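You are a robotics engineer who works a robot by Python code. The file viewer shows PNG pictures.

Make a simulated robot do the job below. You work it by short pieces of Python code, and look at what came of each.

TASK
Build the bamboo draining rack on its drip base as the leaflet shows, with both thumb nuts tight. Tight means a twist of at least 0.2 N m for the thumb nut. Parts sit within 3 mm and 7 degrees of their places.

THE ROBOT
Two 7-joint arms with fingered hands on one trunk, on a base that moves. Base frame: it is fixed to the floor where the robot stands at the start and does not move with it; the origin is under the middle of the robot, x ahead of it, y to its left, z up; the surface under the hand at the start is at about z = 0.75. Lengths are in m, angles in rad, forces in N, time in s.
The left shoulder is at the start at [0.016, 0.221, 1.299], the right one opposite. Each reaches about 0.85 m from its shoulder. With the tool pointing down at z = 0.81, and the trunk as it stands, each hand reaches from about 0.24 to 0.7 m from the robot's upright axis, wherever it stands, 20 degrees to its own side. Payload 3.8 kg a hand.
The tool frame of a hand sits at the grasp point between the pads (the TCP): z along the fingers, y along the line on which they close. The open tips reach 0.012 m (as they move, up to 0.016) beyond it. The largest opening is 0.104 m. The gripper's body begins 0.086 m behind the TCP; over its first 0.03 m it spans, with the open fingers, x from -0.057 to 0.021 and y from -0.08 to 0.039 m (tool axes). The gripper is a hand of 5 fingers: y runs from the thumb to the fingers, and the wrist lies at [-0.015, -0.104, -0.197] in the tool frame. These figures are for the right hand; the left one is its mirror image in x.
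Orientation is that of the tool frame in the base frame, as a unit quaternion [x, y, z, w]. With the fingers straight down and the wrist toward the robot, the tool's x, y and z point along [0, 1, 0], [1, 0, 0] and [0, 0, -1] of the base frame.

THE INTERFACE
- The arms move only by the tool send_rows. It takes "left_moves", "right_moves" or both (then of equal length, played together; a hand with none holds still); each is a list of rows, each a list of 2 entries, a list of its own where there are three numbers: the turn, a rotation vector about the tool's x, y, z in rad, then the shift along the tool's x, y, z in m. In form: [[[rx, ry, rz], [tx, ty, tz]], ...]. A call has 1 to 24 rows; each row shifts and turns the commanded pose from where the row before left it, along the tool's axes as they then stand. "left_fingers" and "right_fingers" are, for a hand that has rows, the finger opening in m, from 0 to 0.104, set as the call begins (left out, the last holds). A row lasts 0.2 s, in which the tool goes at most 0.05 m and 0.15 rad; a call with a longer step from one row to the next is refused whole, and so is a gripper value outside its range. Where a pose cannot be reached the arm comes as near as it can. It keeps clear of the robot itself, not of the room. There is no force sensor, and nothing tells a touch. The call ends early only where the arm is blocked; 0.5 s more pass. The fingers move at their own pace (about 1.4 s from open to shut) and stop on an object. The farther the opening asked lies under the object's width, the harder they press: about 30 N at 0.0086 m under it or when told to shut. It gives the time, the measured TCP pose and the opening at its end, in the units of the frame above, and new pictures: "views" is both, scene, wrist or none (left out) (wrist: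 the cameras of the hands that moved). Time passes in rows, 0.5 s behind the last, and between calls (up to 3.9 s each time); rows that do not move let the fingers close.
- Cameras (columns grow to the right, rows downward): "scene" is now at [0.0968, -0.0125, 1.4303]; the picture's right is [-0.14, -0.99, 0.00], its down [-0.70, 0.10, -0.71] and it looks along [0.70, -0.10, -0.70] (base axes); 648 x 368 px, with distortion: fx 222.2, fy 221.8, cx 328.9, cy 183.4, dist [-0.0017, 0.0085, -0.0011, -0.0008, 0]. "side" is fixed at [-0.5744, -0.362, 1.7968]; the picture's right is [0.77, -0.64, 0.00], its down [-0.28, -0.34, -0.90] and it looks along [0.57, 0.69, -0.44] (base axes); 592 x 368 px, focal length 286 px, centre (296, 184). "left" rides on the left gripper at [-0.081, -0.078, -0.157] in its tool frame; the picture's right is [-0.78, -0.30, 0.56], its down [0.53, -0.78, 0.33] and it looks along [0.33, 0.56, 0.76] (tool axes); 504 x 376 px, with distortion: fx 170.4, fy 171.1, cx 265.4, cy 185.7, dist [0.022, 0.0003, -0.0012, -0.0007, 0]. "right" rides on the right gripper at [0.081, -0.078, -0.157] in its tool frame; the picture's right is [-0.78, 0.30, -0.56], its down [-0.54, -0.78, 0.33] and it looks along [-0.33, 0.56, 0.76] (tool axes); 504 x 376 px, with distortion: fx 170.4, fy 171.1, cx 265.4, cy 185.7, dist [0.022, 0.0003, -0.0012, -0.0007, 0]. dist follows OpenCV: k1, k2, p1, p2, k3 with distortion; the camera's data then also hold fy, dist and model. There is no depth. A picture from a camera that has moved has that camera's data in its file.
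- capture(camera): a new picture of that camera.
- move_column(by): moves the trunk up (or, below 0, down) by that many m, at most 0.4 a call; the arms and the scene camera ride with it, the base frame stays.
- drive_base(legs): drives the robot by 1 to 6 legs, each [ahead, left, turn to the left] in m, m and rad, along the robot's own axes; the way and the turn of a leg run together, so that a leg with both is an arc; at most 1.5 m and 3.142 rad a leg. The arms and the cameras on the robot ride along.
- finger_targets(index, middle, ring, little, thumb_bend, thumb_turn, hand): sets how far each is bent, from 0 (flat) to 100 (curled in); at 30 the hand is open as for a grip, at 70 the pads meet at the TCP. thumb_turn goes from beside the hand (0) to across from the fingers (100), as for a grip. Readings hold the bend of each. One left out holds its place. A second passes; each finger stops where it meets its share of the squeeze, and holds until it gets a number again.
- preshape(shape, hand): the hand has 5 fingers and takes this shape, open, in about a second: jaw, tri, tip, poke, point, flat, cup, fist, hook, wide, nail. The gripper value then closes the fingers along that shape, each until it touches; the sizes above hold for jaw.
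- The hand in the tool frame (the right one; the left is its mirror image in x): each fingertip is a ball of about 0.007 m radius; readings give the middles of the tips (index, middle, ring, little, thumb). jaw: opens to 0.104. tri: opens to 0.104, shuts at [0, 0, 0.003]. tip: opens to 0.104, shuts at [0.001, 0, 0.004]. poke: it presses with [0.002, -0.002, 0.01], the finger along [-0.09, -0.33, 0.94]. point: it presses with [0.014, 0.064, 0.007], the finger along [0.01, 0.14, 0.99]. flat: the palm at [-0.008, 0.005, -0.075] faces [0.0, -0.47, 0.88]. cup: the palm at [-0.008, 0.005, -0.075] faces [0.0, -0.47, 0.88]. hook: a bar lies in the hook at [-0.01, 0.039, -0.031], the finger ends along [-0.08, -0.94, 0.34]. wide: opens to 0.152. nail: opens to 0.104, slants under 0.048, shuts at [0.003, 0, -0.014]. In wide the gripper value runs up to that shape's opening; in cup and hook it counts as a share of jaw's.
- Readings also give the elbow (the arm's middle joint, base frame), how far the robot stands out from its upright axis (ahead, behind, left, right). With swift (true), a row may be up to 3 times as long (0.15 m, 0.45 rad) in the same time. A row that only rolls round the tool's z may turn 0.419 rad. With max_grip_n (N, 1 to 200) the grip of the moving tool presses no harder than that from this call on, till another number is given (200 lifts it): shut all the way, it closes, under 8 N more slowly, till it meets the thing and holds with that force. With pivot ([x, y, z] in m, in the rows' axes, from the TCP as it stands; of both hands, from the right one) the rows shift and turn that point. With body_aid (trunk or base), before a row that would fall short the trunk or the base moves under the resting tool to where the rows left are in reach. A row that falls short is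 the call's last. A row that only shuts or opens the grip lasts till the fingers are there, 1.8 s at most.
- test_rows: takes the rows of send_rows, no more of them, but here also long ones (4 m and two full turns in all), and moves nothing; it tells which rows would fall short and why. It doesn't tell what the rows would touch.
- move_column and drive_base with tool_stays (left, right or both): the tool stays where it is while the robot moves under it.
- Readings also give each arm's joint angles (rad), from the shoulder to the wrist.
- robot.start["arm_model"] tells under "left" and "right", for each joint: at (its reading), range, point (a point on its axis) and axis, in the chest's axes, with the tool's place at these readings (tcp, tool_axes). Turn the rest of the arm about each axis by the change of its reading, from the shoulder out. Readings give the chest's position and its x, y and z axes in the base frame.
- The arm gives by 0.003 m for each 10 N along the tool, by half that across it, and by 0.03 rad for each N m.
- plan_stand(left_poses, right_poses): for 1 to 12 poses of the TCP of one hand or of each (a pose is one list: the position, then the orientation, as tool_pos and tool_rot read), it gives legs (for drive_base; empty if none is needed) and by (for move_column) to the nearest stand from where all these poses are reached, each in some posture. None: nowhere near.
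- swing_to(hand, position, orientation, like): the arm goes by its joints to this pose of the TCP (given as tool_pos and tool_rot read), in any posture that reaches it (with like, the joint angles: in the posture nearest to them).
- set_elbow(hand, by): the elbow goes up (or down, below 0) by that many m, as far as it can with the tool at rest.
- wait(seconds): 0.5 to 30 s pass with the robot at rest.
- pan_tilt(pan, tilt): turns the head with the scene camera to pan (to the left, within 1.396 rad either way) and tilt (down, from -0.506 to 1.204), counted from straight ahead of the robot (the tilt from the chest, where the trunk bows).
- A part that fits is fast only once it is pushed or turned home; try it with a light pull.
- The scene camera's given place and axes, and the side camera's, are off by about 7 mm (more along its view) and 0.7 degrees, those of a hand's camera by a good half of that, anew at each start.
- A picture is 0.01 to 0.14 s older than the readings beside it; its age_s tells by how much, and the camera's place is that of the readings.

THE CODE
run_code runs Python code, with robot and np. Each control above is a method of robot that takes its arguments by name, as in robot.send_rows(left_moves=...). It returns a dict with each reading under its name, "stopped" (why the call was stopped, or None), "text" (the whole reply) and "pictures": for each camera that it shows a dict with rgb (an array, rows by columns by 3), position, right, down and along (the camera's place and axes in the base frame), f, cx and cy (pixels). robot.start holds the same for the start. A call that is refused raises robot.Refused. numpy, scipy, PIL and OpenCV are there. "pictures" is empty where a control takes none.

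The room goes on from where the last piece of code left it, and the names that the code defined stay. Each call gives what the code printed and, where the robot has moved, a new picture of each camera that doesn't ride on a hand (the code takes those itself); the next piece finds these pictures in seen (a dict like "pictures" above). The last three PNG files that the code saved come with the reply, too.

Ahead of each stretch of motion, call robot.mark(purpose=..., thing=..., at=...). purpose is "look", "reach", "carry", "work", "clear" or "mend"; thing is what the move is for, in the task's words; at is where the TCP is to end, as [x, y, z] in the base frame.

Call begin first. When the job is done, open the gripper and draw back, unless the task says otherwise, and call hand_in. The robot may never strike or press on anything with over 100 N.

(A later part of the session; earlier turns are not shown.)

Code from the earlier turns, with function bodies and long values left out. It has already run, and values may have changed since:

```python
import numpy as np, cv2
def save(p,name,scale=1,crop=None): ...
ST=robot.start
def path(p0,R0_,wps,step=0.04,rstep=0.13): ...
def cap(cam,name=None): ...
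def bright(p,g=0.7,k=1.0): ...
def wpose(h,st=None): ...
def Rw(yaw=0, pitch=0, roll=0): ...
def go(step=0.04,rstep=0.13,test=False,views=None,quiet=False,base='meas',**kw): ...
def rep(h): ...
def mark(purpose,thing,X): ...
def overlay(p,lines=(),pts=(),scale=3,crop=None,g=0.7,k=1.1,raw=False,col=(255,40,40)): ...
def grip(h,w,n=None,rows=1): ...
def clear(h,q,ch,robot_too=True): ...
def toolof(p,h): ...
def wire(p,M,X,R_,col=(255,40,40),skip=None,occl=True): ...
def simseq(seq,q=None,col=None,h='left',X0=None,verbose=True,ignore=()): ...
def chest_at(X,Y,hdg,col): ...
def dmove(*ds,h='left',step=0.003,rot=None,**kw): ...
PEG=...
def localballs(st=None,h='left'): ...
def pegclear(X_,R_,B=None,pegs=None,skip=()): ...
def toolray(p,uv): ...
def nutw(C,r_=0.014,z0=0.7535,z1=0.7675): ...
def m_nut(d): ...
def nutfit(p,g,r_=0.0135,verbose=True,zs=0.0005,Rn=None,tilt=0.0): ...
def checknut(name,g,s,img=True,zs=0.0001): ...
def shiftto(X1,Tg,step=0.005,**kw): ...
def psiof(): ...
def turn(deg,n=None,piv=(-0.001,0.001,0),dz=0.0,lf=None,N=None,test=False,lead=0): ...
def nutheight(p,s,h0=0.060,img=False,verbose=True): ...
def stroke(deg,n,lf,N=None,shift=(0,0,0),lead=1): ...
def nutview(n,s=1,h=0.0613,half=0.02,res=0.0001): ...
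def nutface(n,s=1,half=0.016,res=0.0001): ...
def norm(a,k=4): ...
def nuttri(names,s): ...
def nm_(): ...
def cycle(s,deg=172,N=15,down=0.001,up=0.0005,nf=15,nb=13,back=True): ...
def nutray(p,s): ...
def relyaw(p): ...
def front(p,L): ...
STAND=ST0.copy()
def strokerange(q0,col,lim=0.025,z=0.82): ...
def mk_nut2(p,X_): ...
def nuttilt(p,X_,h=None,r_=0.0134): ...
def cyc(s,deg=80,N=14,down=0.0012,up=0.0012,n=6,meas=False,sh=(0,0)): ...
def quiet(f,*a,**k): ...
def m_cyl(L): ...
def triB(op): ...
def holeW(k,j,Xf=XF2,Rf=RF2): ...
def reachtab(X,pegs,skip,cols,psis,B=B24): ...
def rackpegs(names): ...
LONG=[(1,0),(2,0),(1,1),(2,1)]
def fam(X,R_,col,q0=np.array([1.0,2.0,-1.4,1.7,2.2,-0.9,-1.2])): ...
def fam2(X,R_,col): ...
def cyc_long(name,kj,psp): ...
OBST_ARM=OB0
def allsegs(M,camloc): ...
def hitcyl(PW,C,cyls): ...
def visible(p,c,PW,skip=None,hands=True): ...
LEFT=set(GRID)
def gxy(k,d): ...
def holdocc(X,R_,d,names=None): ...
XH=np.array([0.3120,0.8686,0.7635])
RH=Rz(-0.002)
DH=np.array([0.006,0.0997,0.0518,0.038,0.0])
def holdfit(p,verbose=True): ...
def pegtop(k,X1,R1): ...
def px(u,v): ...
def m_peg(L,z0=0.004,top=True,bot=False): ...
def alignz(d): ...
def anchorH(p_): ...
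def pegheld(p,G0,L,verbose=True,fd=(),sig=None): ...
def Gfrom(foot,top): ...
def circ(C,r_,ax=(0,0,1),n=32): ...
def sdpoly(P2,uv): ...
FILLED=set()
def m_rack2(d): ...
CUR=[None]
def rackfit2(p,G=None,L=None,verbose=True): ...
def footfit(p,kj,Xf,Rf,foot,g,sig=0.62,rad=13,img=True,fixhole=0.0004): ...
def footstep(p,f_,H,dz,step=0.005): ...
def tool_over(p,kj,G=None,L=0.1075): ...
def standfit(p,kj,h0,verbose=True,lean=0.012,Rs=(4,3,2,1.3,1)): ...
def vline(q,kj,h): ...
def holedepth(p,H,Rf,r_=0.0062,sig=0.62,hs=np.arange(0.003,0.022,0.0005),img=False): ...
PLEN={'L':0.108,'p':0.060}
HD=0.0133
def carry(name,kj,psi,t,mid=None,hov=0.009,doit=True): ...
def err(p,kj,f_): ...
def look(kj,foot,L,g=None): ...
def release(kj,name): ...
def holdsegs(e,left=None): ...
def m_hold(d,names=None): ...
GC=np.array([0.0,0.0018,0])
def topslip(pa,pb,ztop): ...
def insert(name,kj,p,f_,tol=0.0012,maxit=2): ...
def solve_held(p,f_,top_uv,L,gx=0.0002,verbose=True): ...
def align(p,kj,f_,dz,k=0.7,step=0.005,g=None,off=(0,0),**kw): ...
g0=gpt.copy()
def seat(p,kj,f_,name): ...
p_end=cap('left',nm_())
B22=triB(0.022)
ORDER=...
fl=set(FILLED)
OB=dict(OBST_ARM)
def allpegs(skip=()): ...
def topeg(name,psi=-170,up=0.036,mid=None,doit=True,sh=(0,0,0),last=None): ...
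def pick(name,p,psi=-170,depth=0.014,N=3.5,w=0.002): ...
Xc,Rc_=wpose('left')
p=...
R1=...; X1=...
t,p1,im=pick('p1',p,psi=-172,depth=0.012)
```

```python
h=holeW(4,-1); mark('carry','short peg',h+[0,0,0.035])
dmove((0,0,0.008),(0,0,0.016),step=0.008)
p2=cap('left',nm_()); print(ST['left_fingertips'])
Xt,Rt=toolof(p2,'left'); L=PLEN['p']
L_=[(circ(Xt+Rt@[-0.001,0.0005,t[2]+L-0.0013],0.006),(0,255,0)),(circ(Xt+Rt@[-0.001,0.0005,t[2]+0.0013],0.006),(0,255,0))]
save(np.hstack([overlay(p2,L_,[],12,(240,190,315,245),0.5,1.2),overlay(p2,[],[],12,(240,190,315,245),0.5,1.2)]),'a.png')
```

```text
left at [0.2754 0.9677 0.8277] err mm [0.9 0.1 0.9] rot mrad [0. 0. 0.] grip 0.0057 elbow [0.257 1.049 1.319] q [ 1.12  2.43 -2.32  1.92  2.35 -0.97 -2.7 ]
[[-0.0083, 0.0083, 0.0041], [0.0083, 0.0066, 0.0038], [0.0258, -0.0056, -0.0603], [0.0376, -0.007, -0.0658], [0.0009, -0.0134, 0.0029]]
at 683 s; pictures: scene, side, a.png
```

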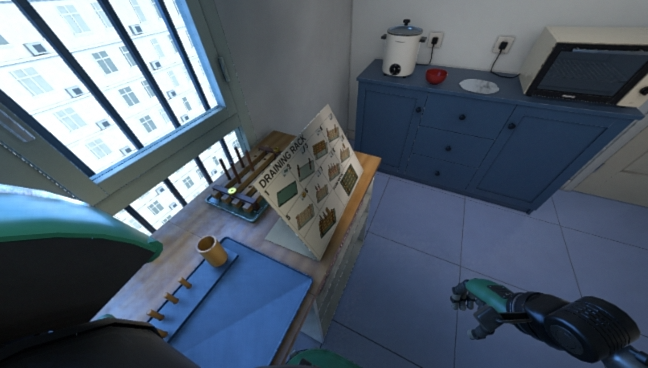

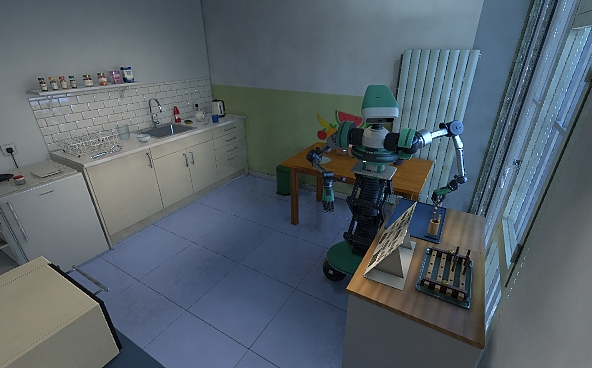

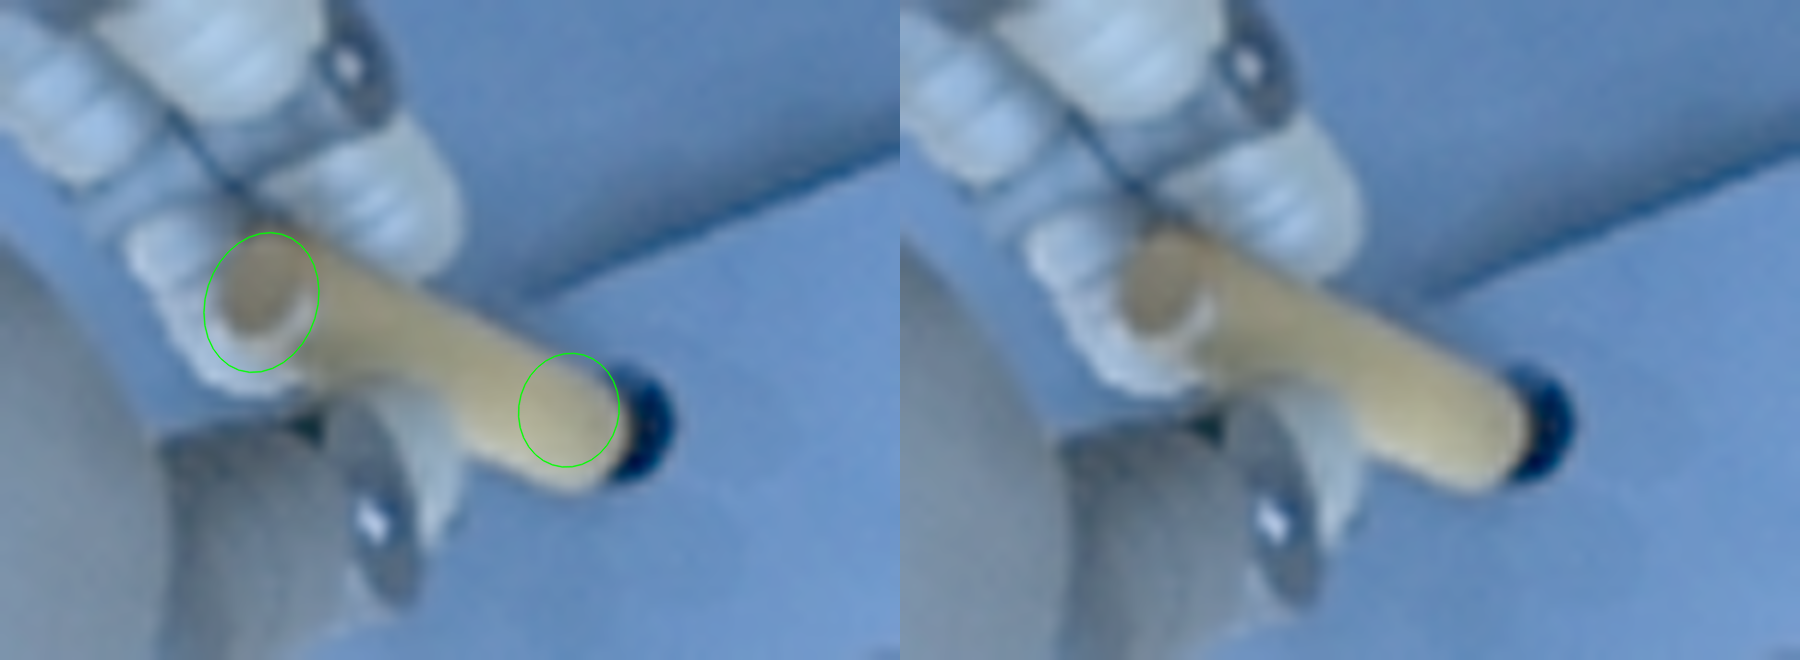

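```python
def carry(name,kj,psi,t,mid,hov=0.009,doit=True,lift=True):
    L=PLEN[name[0]]; thing='long peg' if name[0]=='L' else 'short peg'; foot=np.array([0.0,-0.001,L+t[2]]); h=holeW(*kj); R_=Rw(psi); Xc,Rc_=wpose('left')
    Tf=h+[0,0,hov]-R_@foot
    wp=([(Xc+[0,0,0.008],Rc_,0.008),(Xc+[0,0,0.024],Rc_,0.016)] if lift else [])+mid+[(Tf,R_,0.02)]
    OB=dict(OBST_ARM); OBST_ARM.clear(); OBST_ARM['cup']=OB['cup']; sim=simseq(wp,verbose=False); OBST_ARM.update(OB); print('sim',sim[1:],sim[0].round(2))
    pg=allpegs(); B=localballs(); Bp=np.array([[*(foot*s+(1-s)*np.r_[foot[:2],0]-[0,0,0.006*s]),0.006] for s in np.linspace(0,1,12)])
    pth=path(Xc,Rc_,[w[:2] for w in wp],0.008,0.05); hc=min(pegclear(X_,Rr,B,pg)[0] for X_,Rr in pth); pc=min(pegclear(X_,Rr,Bp,pg)[0] for X_,Rr in pth); print('hand clear',hc,'peg clear',pc)
    if not doit: return wp
    if sim[2]>0.002 or sim[1][0]<0.015 or hc[0]<7 or pc[0]<12 or not go(left=wp,test=True): return None
    mark('carry',thing,Tf-[0,0,hov+HD]); go(left=wp); CUR[0]=kj
    print(ST['left_grip_width'],(np.array(ST['left_fingertips'])[[0,1,4]]*1e3).round(1).tolist())
    return look(kj,foot,L)
gpt=np.array([-0.0003,0.0008,0.003])
mid=[((0.305,0.945,0.868),Rw(-170),0.025),((0.345,0.85,0.89),Rw(-160)),((0.355,0.65,0.905),Rw(-135)),((0.335,0.46,0.895),Rw(-102)),((0.328,0.30,0.872),Rw(-87))]
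r=carry('p1',(4,-1),-85,t,mid,lift=False)
if r:
    p,f_,H,im=r; save(np.vstack([overlay(p,[],[],14,(240,195,321,250),0.6,1.1),im]),'a.png')
```

```text
sim ((np.float64(0.027141490305800847), 'cam-leaflet'), np.float64(0.00018895252979071004)) [ 1.02  0.83 -0.97  0.75  1.28 -0.72 -0.12]
hand clear (18.0, 'p2', 15) peg clear (20.0, 'p2', 10)
TEST 25 rows: ['every row is in reach']
left at [0.3222 0.2572 0.8508] err mm [-4.  -1.5 -1.2] rot mrad [ 2.  4. -3.] grip 0.0038 elbow [0.251 0.671 1.134] q [ 1.08  0.83 -1.09  0.73  1.37 -0.7  -0.13]
0.0038 [[-7.6, 7.8, 4.3], [8.3, 6.6, 3.8], [0.2, -12.8, 2.2]]
foot in tool [-1.1 -0.4 47.9] hole shift [-0.2 -0.1] rms 4.6 foot-hole (W) [-4.2 -1.8  7. ] tilt [ 1.2 -1.4]
err [-4.4 -1.9  7. ]
at 689 s; pictures: scene, side, a.png
```

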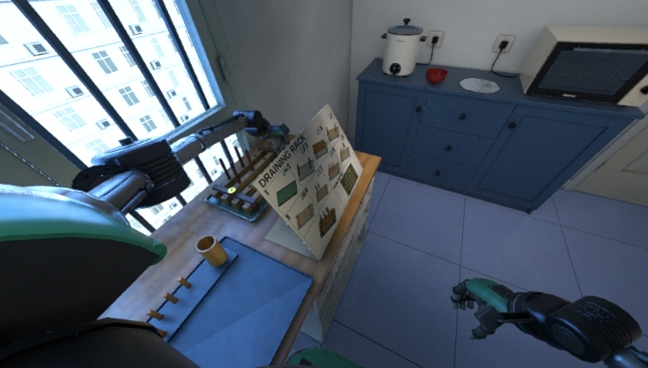

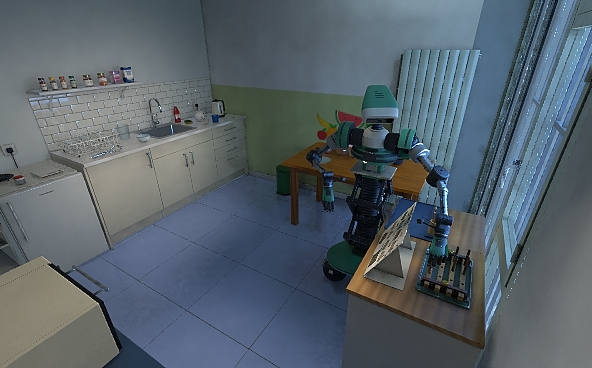

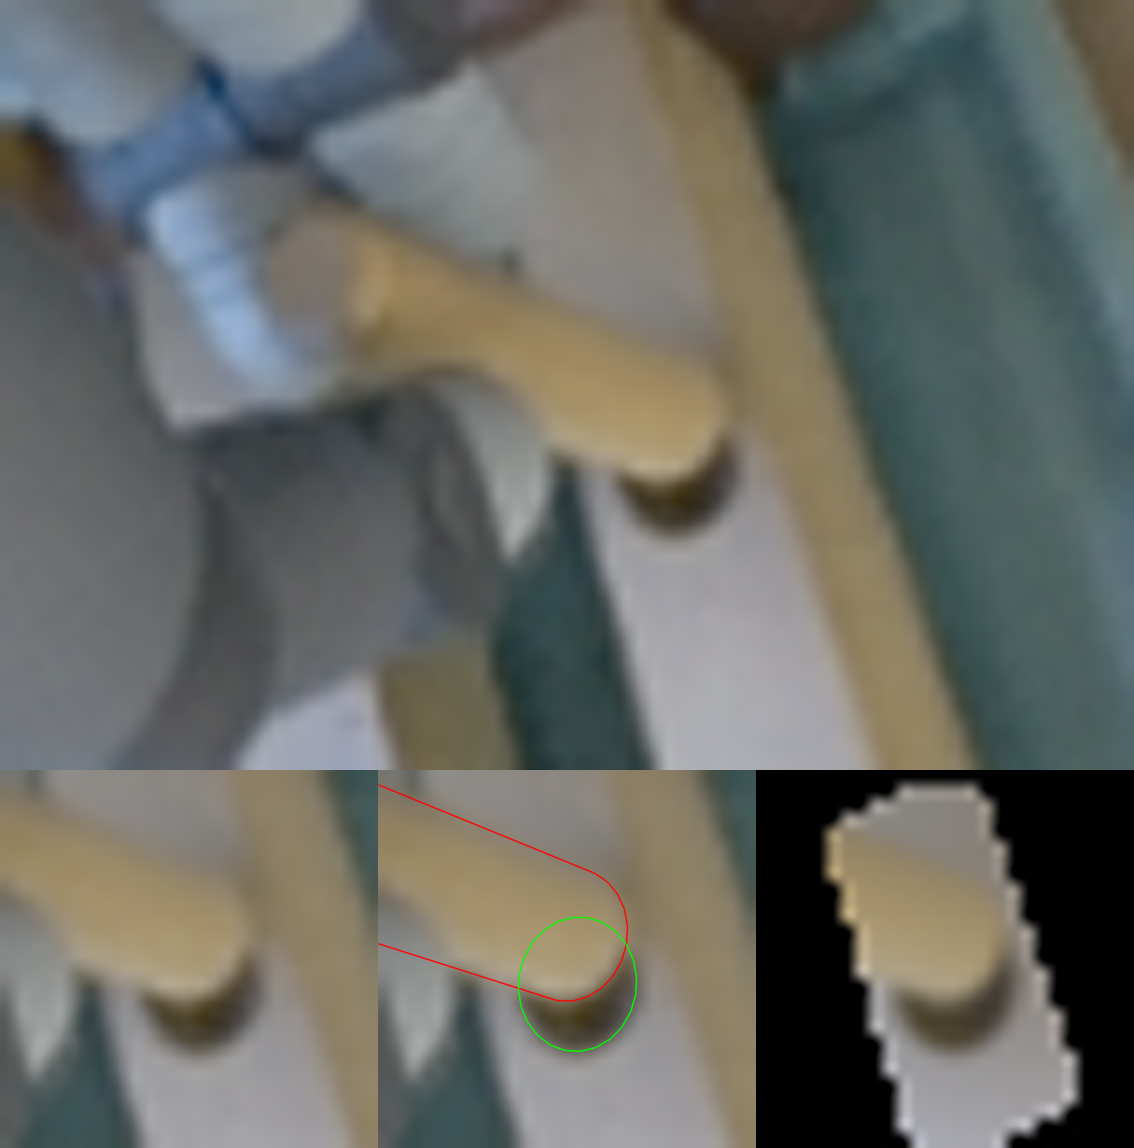

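```python
ok,p,f_,im=insert('p1',(4,-1),p,f_); print(ok,ST['left_fingertips'],ST['left_grip_width']); save(im,'a.png')
```

```text
e [-4.4 -1.9  7. ]
left at [0.3285 0.2587 0.8469] err mm [-2.2 -1.9 -1.5] rot mrad [ 1. -2. -0.] grip 0.0038 elbow [0.249 0.671 1.13 ] q [ 1.07  0.83 -1.08  0.7   1.39 -0.69 -0.16]
foot in tool [-1.2 -0.1 47.9] hole shift [0.2 0. ] rms 4.4 foot-hole (W) [1.2 0.6 2.9] tilt [ 1.3 -1.1]
err [1.4 0.6 2.9]
e [1.4 0.7 2.9]
left at [0.3281 0.2588 0.8464] err mm [-1.2 -1.  -2.5] rot mrad [0. 0. 0.] grip 0.0038 elbow [0.248 0.67  1.132] q [ 1.07  0.83 -1.08  0.7   1.39 -0.69 -0.16]
foot in tool [-1.3 -0.4 47.9] hole shift [ 0.2 -0. ] rms 4.1 foot-hole (W) [0.3 0.2 3.3] tilt [ 1.4 -1.4]
err [0.5 0.2 3.3]
e [0.6 0.1 3.3]
left at [0.3262 0.2581 0.8385] err mm [-2.8 -1.6 -2.6] rot mrad [-1.  2.  0.] grip 0.0038 elbow [0.242 0.665 1.13 ] q [ 1.06  0.81 -1.08  0.67  1.39 -0.68 -0.18]
tool over hole [-0.2 -0.5 43.3] slip (0.0, 0.99) entered 4.5
left at [0.3278 0.2588 0.828 ] err mm [-1.4 -1.7 -1.8] rot mrad [-0.  0. -3.] grip 0.0037 elbow [0.239 0.663 1.125] q [ 1.05  0.78 -1.06  0.63  1.41 -0.66 -0.22]
tool over hole [ 1.1  0.6 32.3] bottom at 34.5
slip (1.75, 0.92)
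True [[-0.0076, 0.0078, 0.0043], [0.0082, 0.006, 0.0028], [0.0244, -0.0058, -0.0618], [0.0363, -0.0067, -0.0671], [0.0012, -0.0123, 0.0034]] 0.0037
at 692 s; pictures: scene, side, a.png
```

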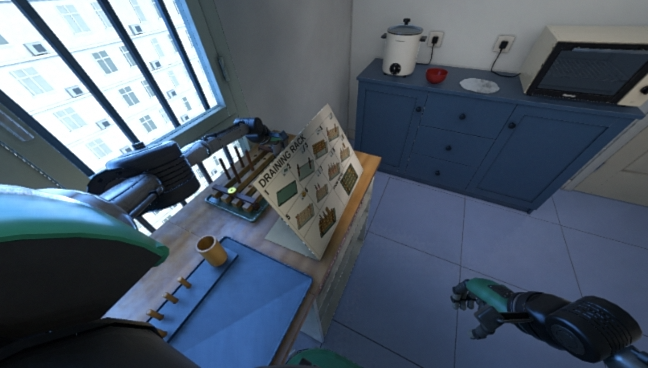

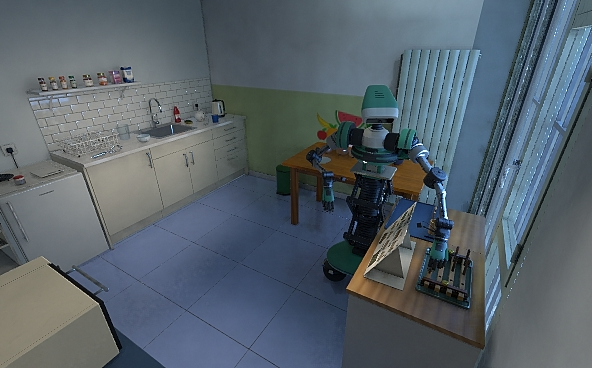

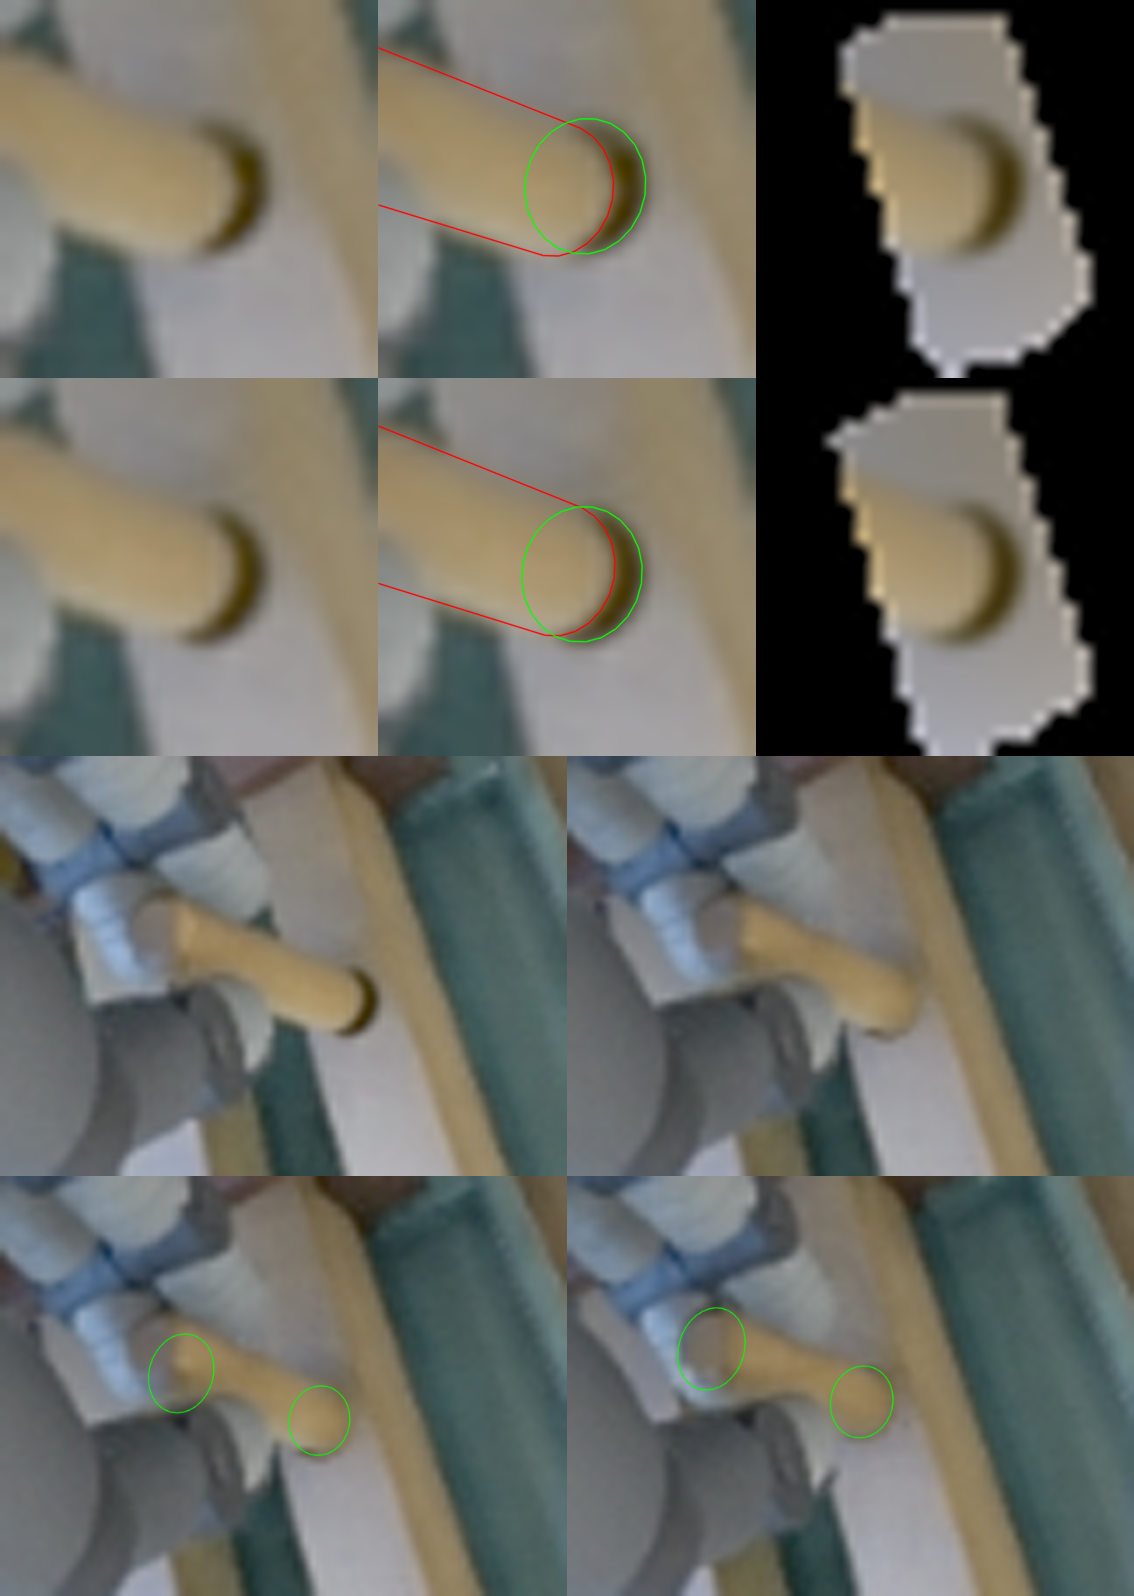

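```python
release((4,-1),'p1')
p=topeg('p2',psi=-172,up=0.032,mid=[((0.335,0.46,0.885),Rw(-104)),((0.35,0.63,0.90),Rw(-135))],last=(4,-1))
if p is not None:
    X1,R1=holdfit(p)
    t,p1,im=pick('p2',p,psi=-172,depth=0.012); save(im,'a.png')
```

```text
left grip 0.0212 bend [62.0, 62.0, 95.0, 97.0, 62.0, 100.0] tips [[-8.1, 18.1, 4.0], [7.7, 18.2, 3.0], [24.6, -8.5, -55.2], [35.8, -7.2, -63.7], [-0.4, -18.9, 3.4]]
sim ((np.float64(0.029041375646996243), 'cam-leaflet'), np.float64(0.0001256228648541335)) [ 0.98  2.32 -2.21  1.96  2.49 -0.89 -2.7 ]
hand clear (7.9, '(4, -1)', 0)
TEST 22 rows: ['every row is in reach']
left at [0.2741 0.9273 0.8342] err mm [-1.8 -1.6 -0.1] rot mrad [0. 4. 4.] grip 0.0212 elbow [0.268 1.037 1.323] q [ 1.08  2.38 -2.23  1.96  2.38 -0.95 -2.62]
fit d [ 0.   0.   0.3 -1.7 -1.2 -0.5] dims [ 6.  99.7 51.8 38.   0. ] sd [0.1 0.1 0.2 2.  2.3 0.6] n/med [(746, 0.14)]
left at [0.2754 0.9281 0.8025] err mm [ 1.2  1.3 -1.1] rot mrad [-3. -8. -4.] grip 0.0212 elbow [0.28  1.032 1.299] q [ 1.16  2.3  -2.33  1.9   2.37 -0.89 -2.64]
top in tool [ -0.5   2.4 -13.3]
left grip 0.0047 bend [68.0, 68.0, 96.0, 97.0, 68.0, 100.0] tips [[-9.0, 8.7, 3.4], [9.5, 9.1, 4.0], [25.7, -6.3, -57.2], [36.3, -8.0, -63.8], [-0.4, -9.7, 2.9]]
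at 701 s; pictures: scene, side, a.png
```

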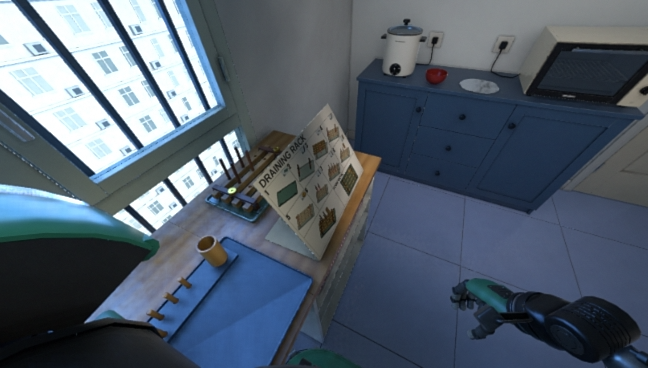

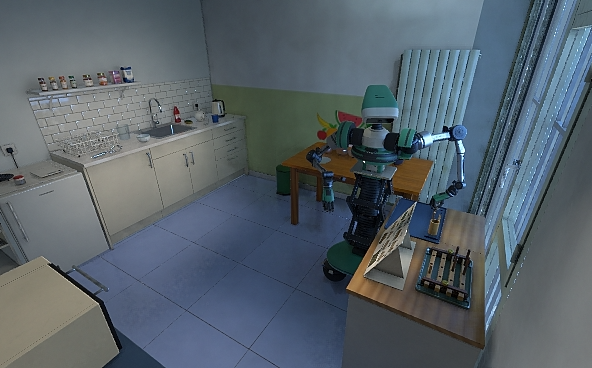

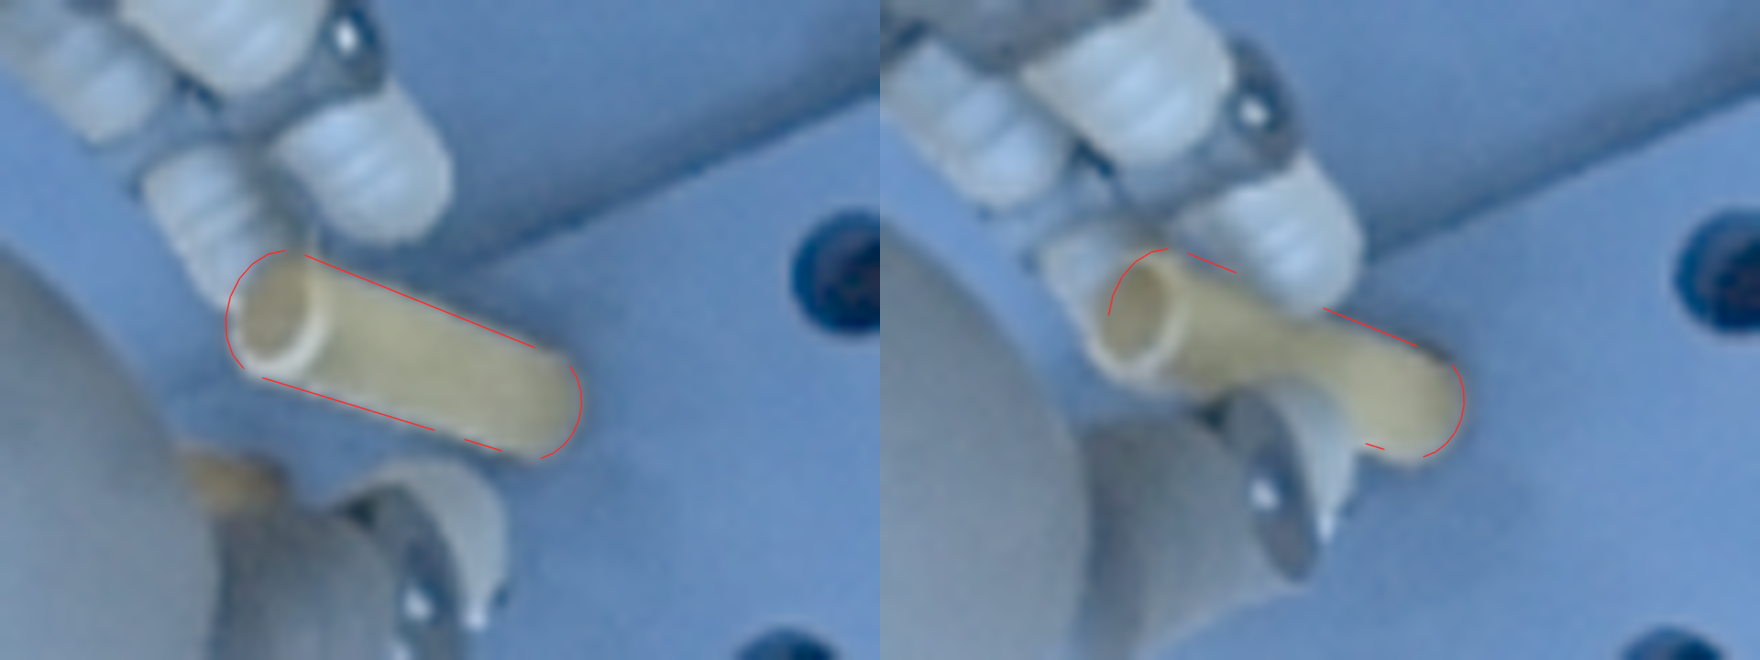

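```python
def gfromtips():
    T_=np.array(ST['left_fingertips']); return np.array([0.0002,((T_[0,1]+T_[1,1])/2+T_[4,1])/2+0.003,0.003])
Xc,_=wpose('left'); gpt=gfromtips(); print(gpt)
mid=[((Xc[0]+0.03,Xc[1]-0.022,0.868),Rw(-170),0.025),((0.345,Xc[1]-0.115,0.89),Rw(-160)),((0.355,0.65,0.905),Rw(-137)),((0.336,0.47,0.89),Rw(-116)),((0.328,0.372,0.87),Rw(-109))]
r=carry('p2',(4,0),-107,t,mid)
if r:
    p,f_,H,im=r; save(np.vstack([overlay(p,[],[],14,(240,195,321,250),0.6,1.1),im]),'a.png')
```

```text
[0.0002 0.0026 0.003 ]
sim ((np.float64(0.0531617348519245), 'wrist-handle'), np.float64(0.00010277165969168452)) [ 1.01  1.13 -1.24  1.04  1.87 -0.68 -0.66]
hand clear (15.8, 'p3', 15) peg clear (20.6, 'p3', 10)
TEST 24 rows: ['every row is in reach']
left at [0.3276 0.3323 0.8514] err mm [ 1.3 -1.4  0.6] rot mrad [ 4.  6. -2.] grip 0.0038 elbow [0.3   0.728 1.162] q [ 1.06  1.13 -1.32  1.01  1.94 -0.67 -0.7 ]
0.0038 [[-9.5, 8.0, 3.4], [9.5, 9.1, 4.0], [1.7, -10.7, 3.0]]
foot in tool [-0.7  1.5 46.7] hole shift [-0.  -0.4] rms 3.6 foot-hole (W) [-0.4 -1.7  8.2] tilt [ 0.8 -2.1]
err [-0.5 -2.1  8.2]
at 706 s; pictures: scene, side, a.png
```

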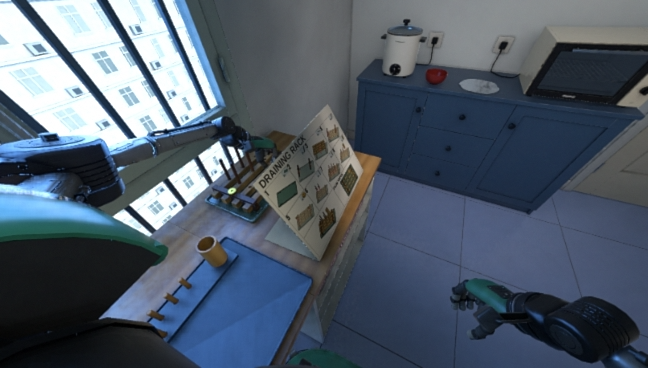

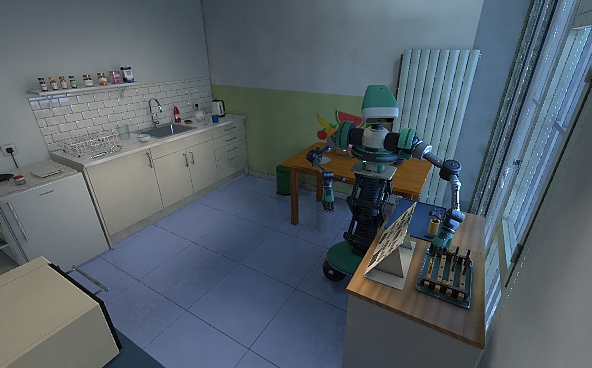

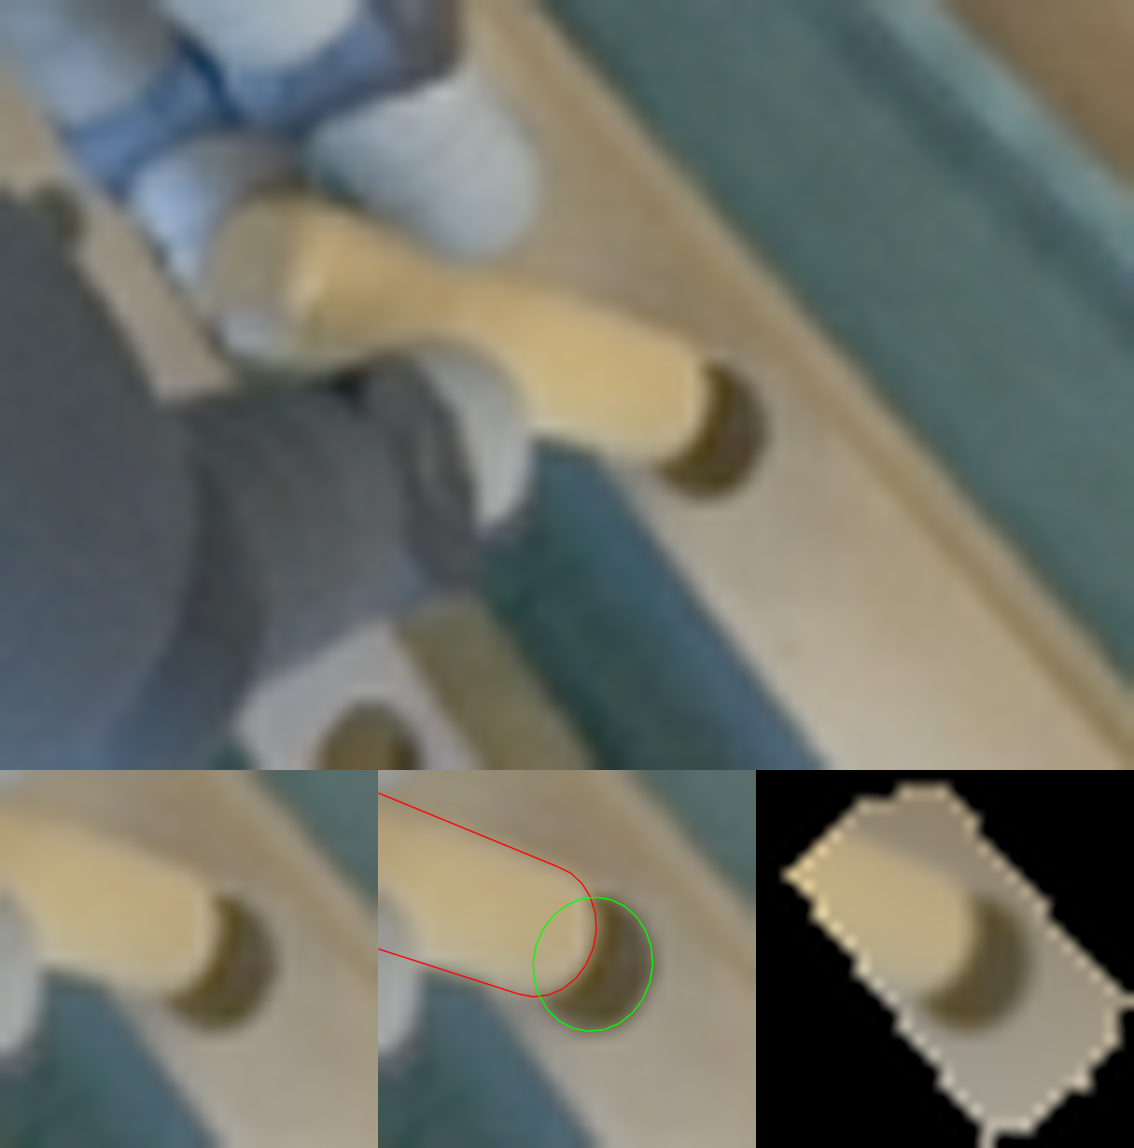

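```python
ok,p,f_,im=insert('p2',(4,0),p,f_,tol=0.0015); print(ok,ST['left_fingertips'],ST['left_grip_width']); save(im[-840:],'a.png')
if ok:
    release((4,0),'p2')
    p=topeg('p3',psi=-172,up=0.036,mid=[((0.337,0.48,0.888),Rw(-117)),((0.35,0.63,0.90),Rw(-137))],last=(4,0))
    if p is not None:
        X1,R1=holdfit(p)
        t,p1,im=pick('p3',p,psi=-172,depth=0.010); save(im,'b.png')
```

```text
e [-0.5 -2.1  8.2]
left at [0.3267 0.3353 0.8451] err mm [-0.  -0.5 -1. ] rot mrad [-1. -3. -1.] grip 0.0043 elbow [0.303 0.73  1.159] q [ 1.05  1.13 -1.32  1.02  1.94 -0.66 -0.7 ]
foot in tool [-0.9  1.5 46.7] hole shift [-0.2 -0.2] rms 3.8 foot-hole (W) [-0.6  1.7  3.3] tilt [ 1.1 -2.1]
err [-0.8  1.5  3.3]
e [-0.8  1.4  3.3]
left at [0.3288 0.3352 0.8457] err mm [ 1.3  0.8 -0.6] rot mrad [0. 0. 0.] grip 0.0048 elbow [0.302 0.732 1.161] q [ 1.05  1.13 -1.32  1.01  1.94 -0.66 -0.7 ]
foot in tool [-0.9 -0.1 46.7] hole shift [ 0.  -0.2] rms 4.0 foot-hole (W) [0.2 2.2 3.7] tilt [ 0.5 -4. ]
err [0.3 2.  3.7]
e [0.7 1.2 3.7]
left at [0.3275 0.3344 0.8382] err mm [0.4 0.8 0. ] rot mrad [0. 0. 0.] grip 0.0044 elbow [0.299 0.726 1.157] q [ 1.03  1.11 -1.31  0.99  1.95 -0.66 -0.73]
tool over hole [ 1.5  0.6 42.9] slip (-0.5, 0.98) entered 4.3
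left at [0.3245 0.3361 0.8271] err mm [-2.   1.4  0.9] rot mrad [-4.  3. -1.] grip 0.0043 elbow [0.294 0.725 1.149] q [ 1.01  1.09 -1.3   0.96  1.97 -0.64 -0.75]
tool over hole [-0.4  1.4 31.6] bottom at 33.4
slip (1.5, 0.93)
True [[-0.0074, 0.008, 0.0045], [0.0091, 0.0088, 0.004], [0.0247, -0.0056, -0.0616], [0.0369, -0.0065, -0.0665], [0.0003, -0.0107, 0.0031]] 0.0043
left grip 0.0212 bend [62.0, 62.0, 95.0, 96.0, 62.0, 100.0] tips [[-8.5, 17.5, 3.7], [8.9, 17.8, 4.2], [25.0, -6.9, -56.9], [36.0, -9.3, -62.2], [-0.5, -17.7, 2.7]]
sim ((np.float64(0.0590992410180512), 'wrist-handle'), np.float64(4.040001542909285e-05)) [ 1.02  2.28 -2.14  1.98  2.44 -0.9  -2.56]
hand clear (9.9, '(4, 0)', 15)
TEST 19 rows: ['every row is in reach']
left at [0.2758 0.8885 0.8331] err mm [-0.  -0.4 -1.2] rot mrad [-8.  5.  3.] grip 0.0213 elbow [0.283 1.017 1.318] q [ 1.05  2.3  -2.15  1.98  2.41 -0.92 -2.55]
fit d [-0.   0.1  0.1 -5.3 -1.5  0.7] dims [ 6.  99.7 51.8 38.   0. ] sd [0.  0.  0.1 1.8 2.2 0.6] n/med [(817, 0.14)]
left at [0.2733 0.8866 0.8043] err mm [-1.2 -1.5 -1.1] rot mrad [ 4. -0. -6.] grip 0.0213 elbow [0.298 1.006 1.295] q [ 1.11  2.21 -2.24  1.92  2.41 -0.86 -2.55]
top in tool [ -1.    1.3 -11.1]
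left grip 0.0024 bend [68.0, 68.0, 98.0, 100.0, 69.0, 100.0] tips [[-9.7, 9.2, 4.3], [7.5, 9.5, 3.9], [24.0, -7.0, -60.2], [35.7, -7.7, -65.6], [0.2, -9.9, 2.8]]
at 718 s; pictures: scene, side, a.png, b.png
```

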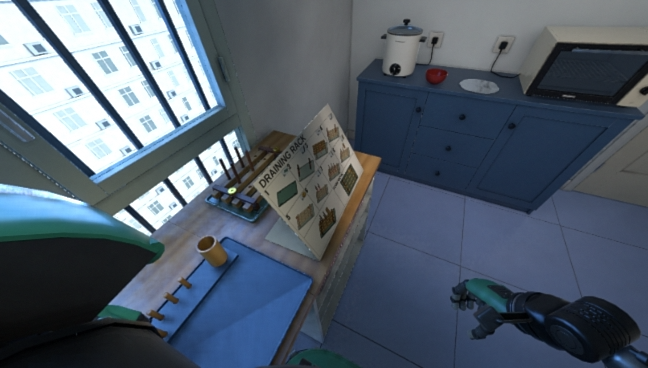

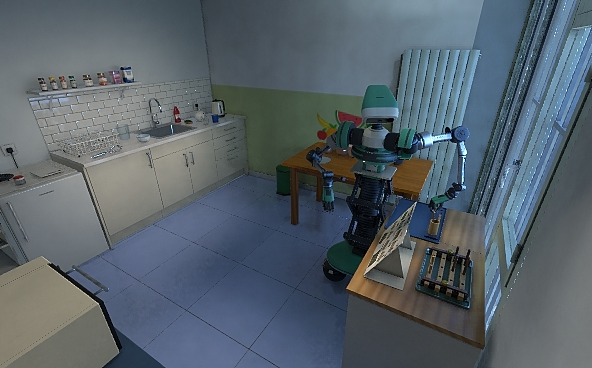

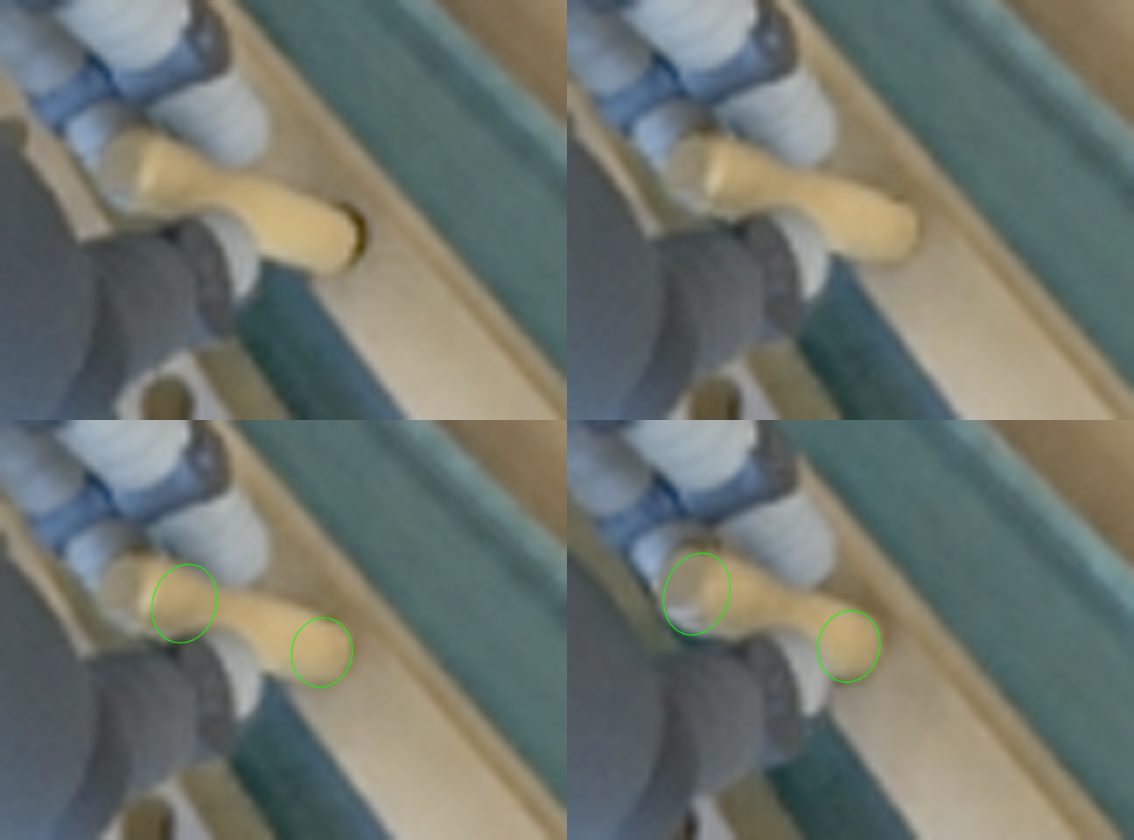

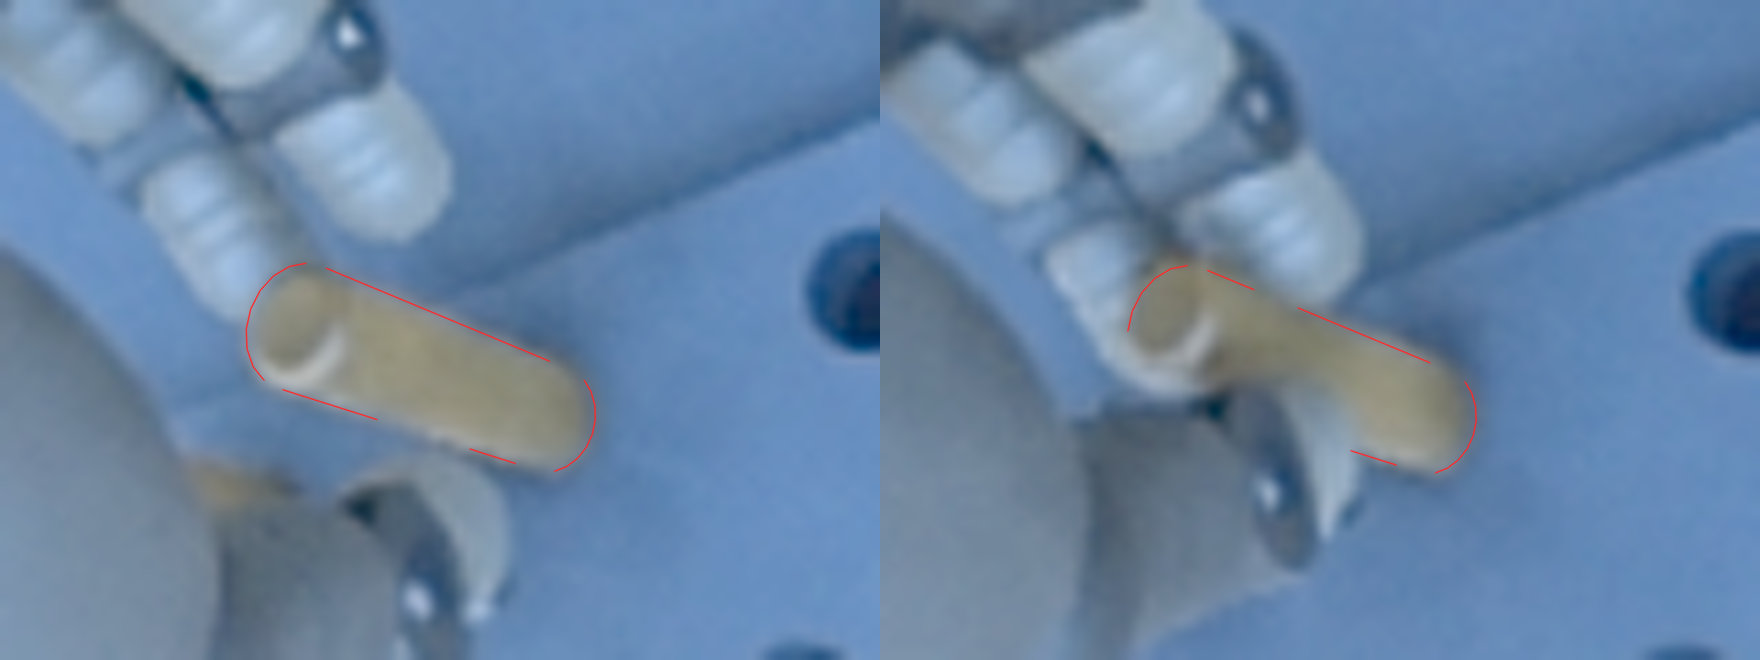

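```python
Xc,_=wpose('left'); gpt=gfromtips(); print(gpt)
mid=[((Xc[0]+0.022,Xc[1]-0.008,0.872),Rw(-171),0.025),((0.345,Xc[1]-0.085,0.892),Rw(-162)),((0.355,0.65,0.905),Rw(-145)),((0.362,0.47,0.892),Rw(-138)),((0.372,0.418,0.875),Rw(-137),0.025)]
r=carry('p3',(3,1),-137,t,mid)
if r:
    p,f_,H,im=r; save(np.vstack([overlay(p,[],[],14,(240,195,321,250),0.6,1.1),im]),'a.png')
    Xt,Rt=toolof(p,'left'); e=err(p,(3,1),f_); print('clear when seated',pegclear(Xt-e-[0,0,HD+0.0025],Rt,B22,allpegs()))
    save(bright(p),'b.png',2)
```

```text
[0.0002 0.0027 0.003 ]
sim ((np.float64(0.045496377434978856), 'wrist-handle'), np.float64(0.00012513300039674623)) [ 1.07  1.17 -1.36  0.79  2.34 -1.08 -1.54]
hand clear (15.0, '(2, 1)', 68) peg clear (19.8, 'p5', 11)
TEST 21 rows: ['every row is in reach']
left at [0.3781 0.4087 0.856 ] err mm [3.8 0.  3. ] rot mrad [-0.  2. -2.] grip 0.0035 elbow [0.307 0.735 1.165] q [ 1.05  1.16 -1.32  0.76  2.32 -1.1  -1.55]
0.0035 [[-9.5, 10.4, 4.5], [8.6, 8.6, 4.2], [0.2, -9.9, 2.8]]
foot in tool [-1.  -0.1 48.9] hole shift [-0.1 -0.1] rms 4.4 foot-hole (W) [ 2.8  1.3 11.6] tilt [-1.3 -3.4]
err [ 2.7  1.2 11.6]
clear when seated [(12.3, '(2, 1)', 68), (29.4, '(2, 0)', 79), (39.0, '(4, 0)', 25)]
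at 723 s; pictures: scene, side, a.png, b.png
```

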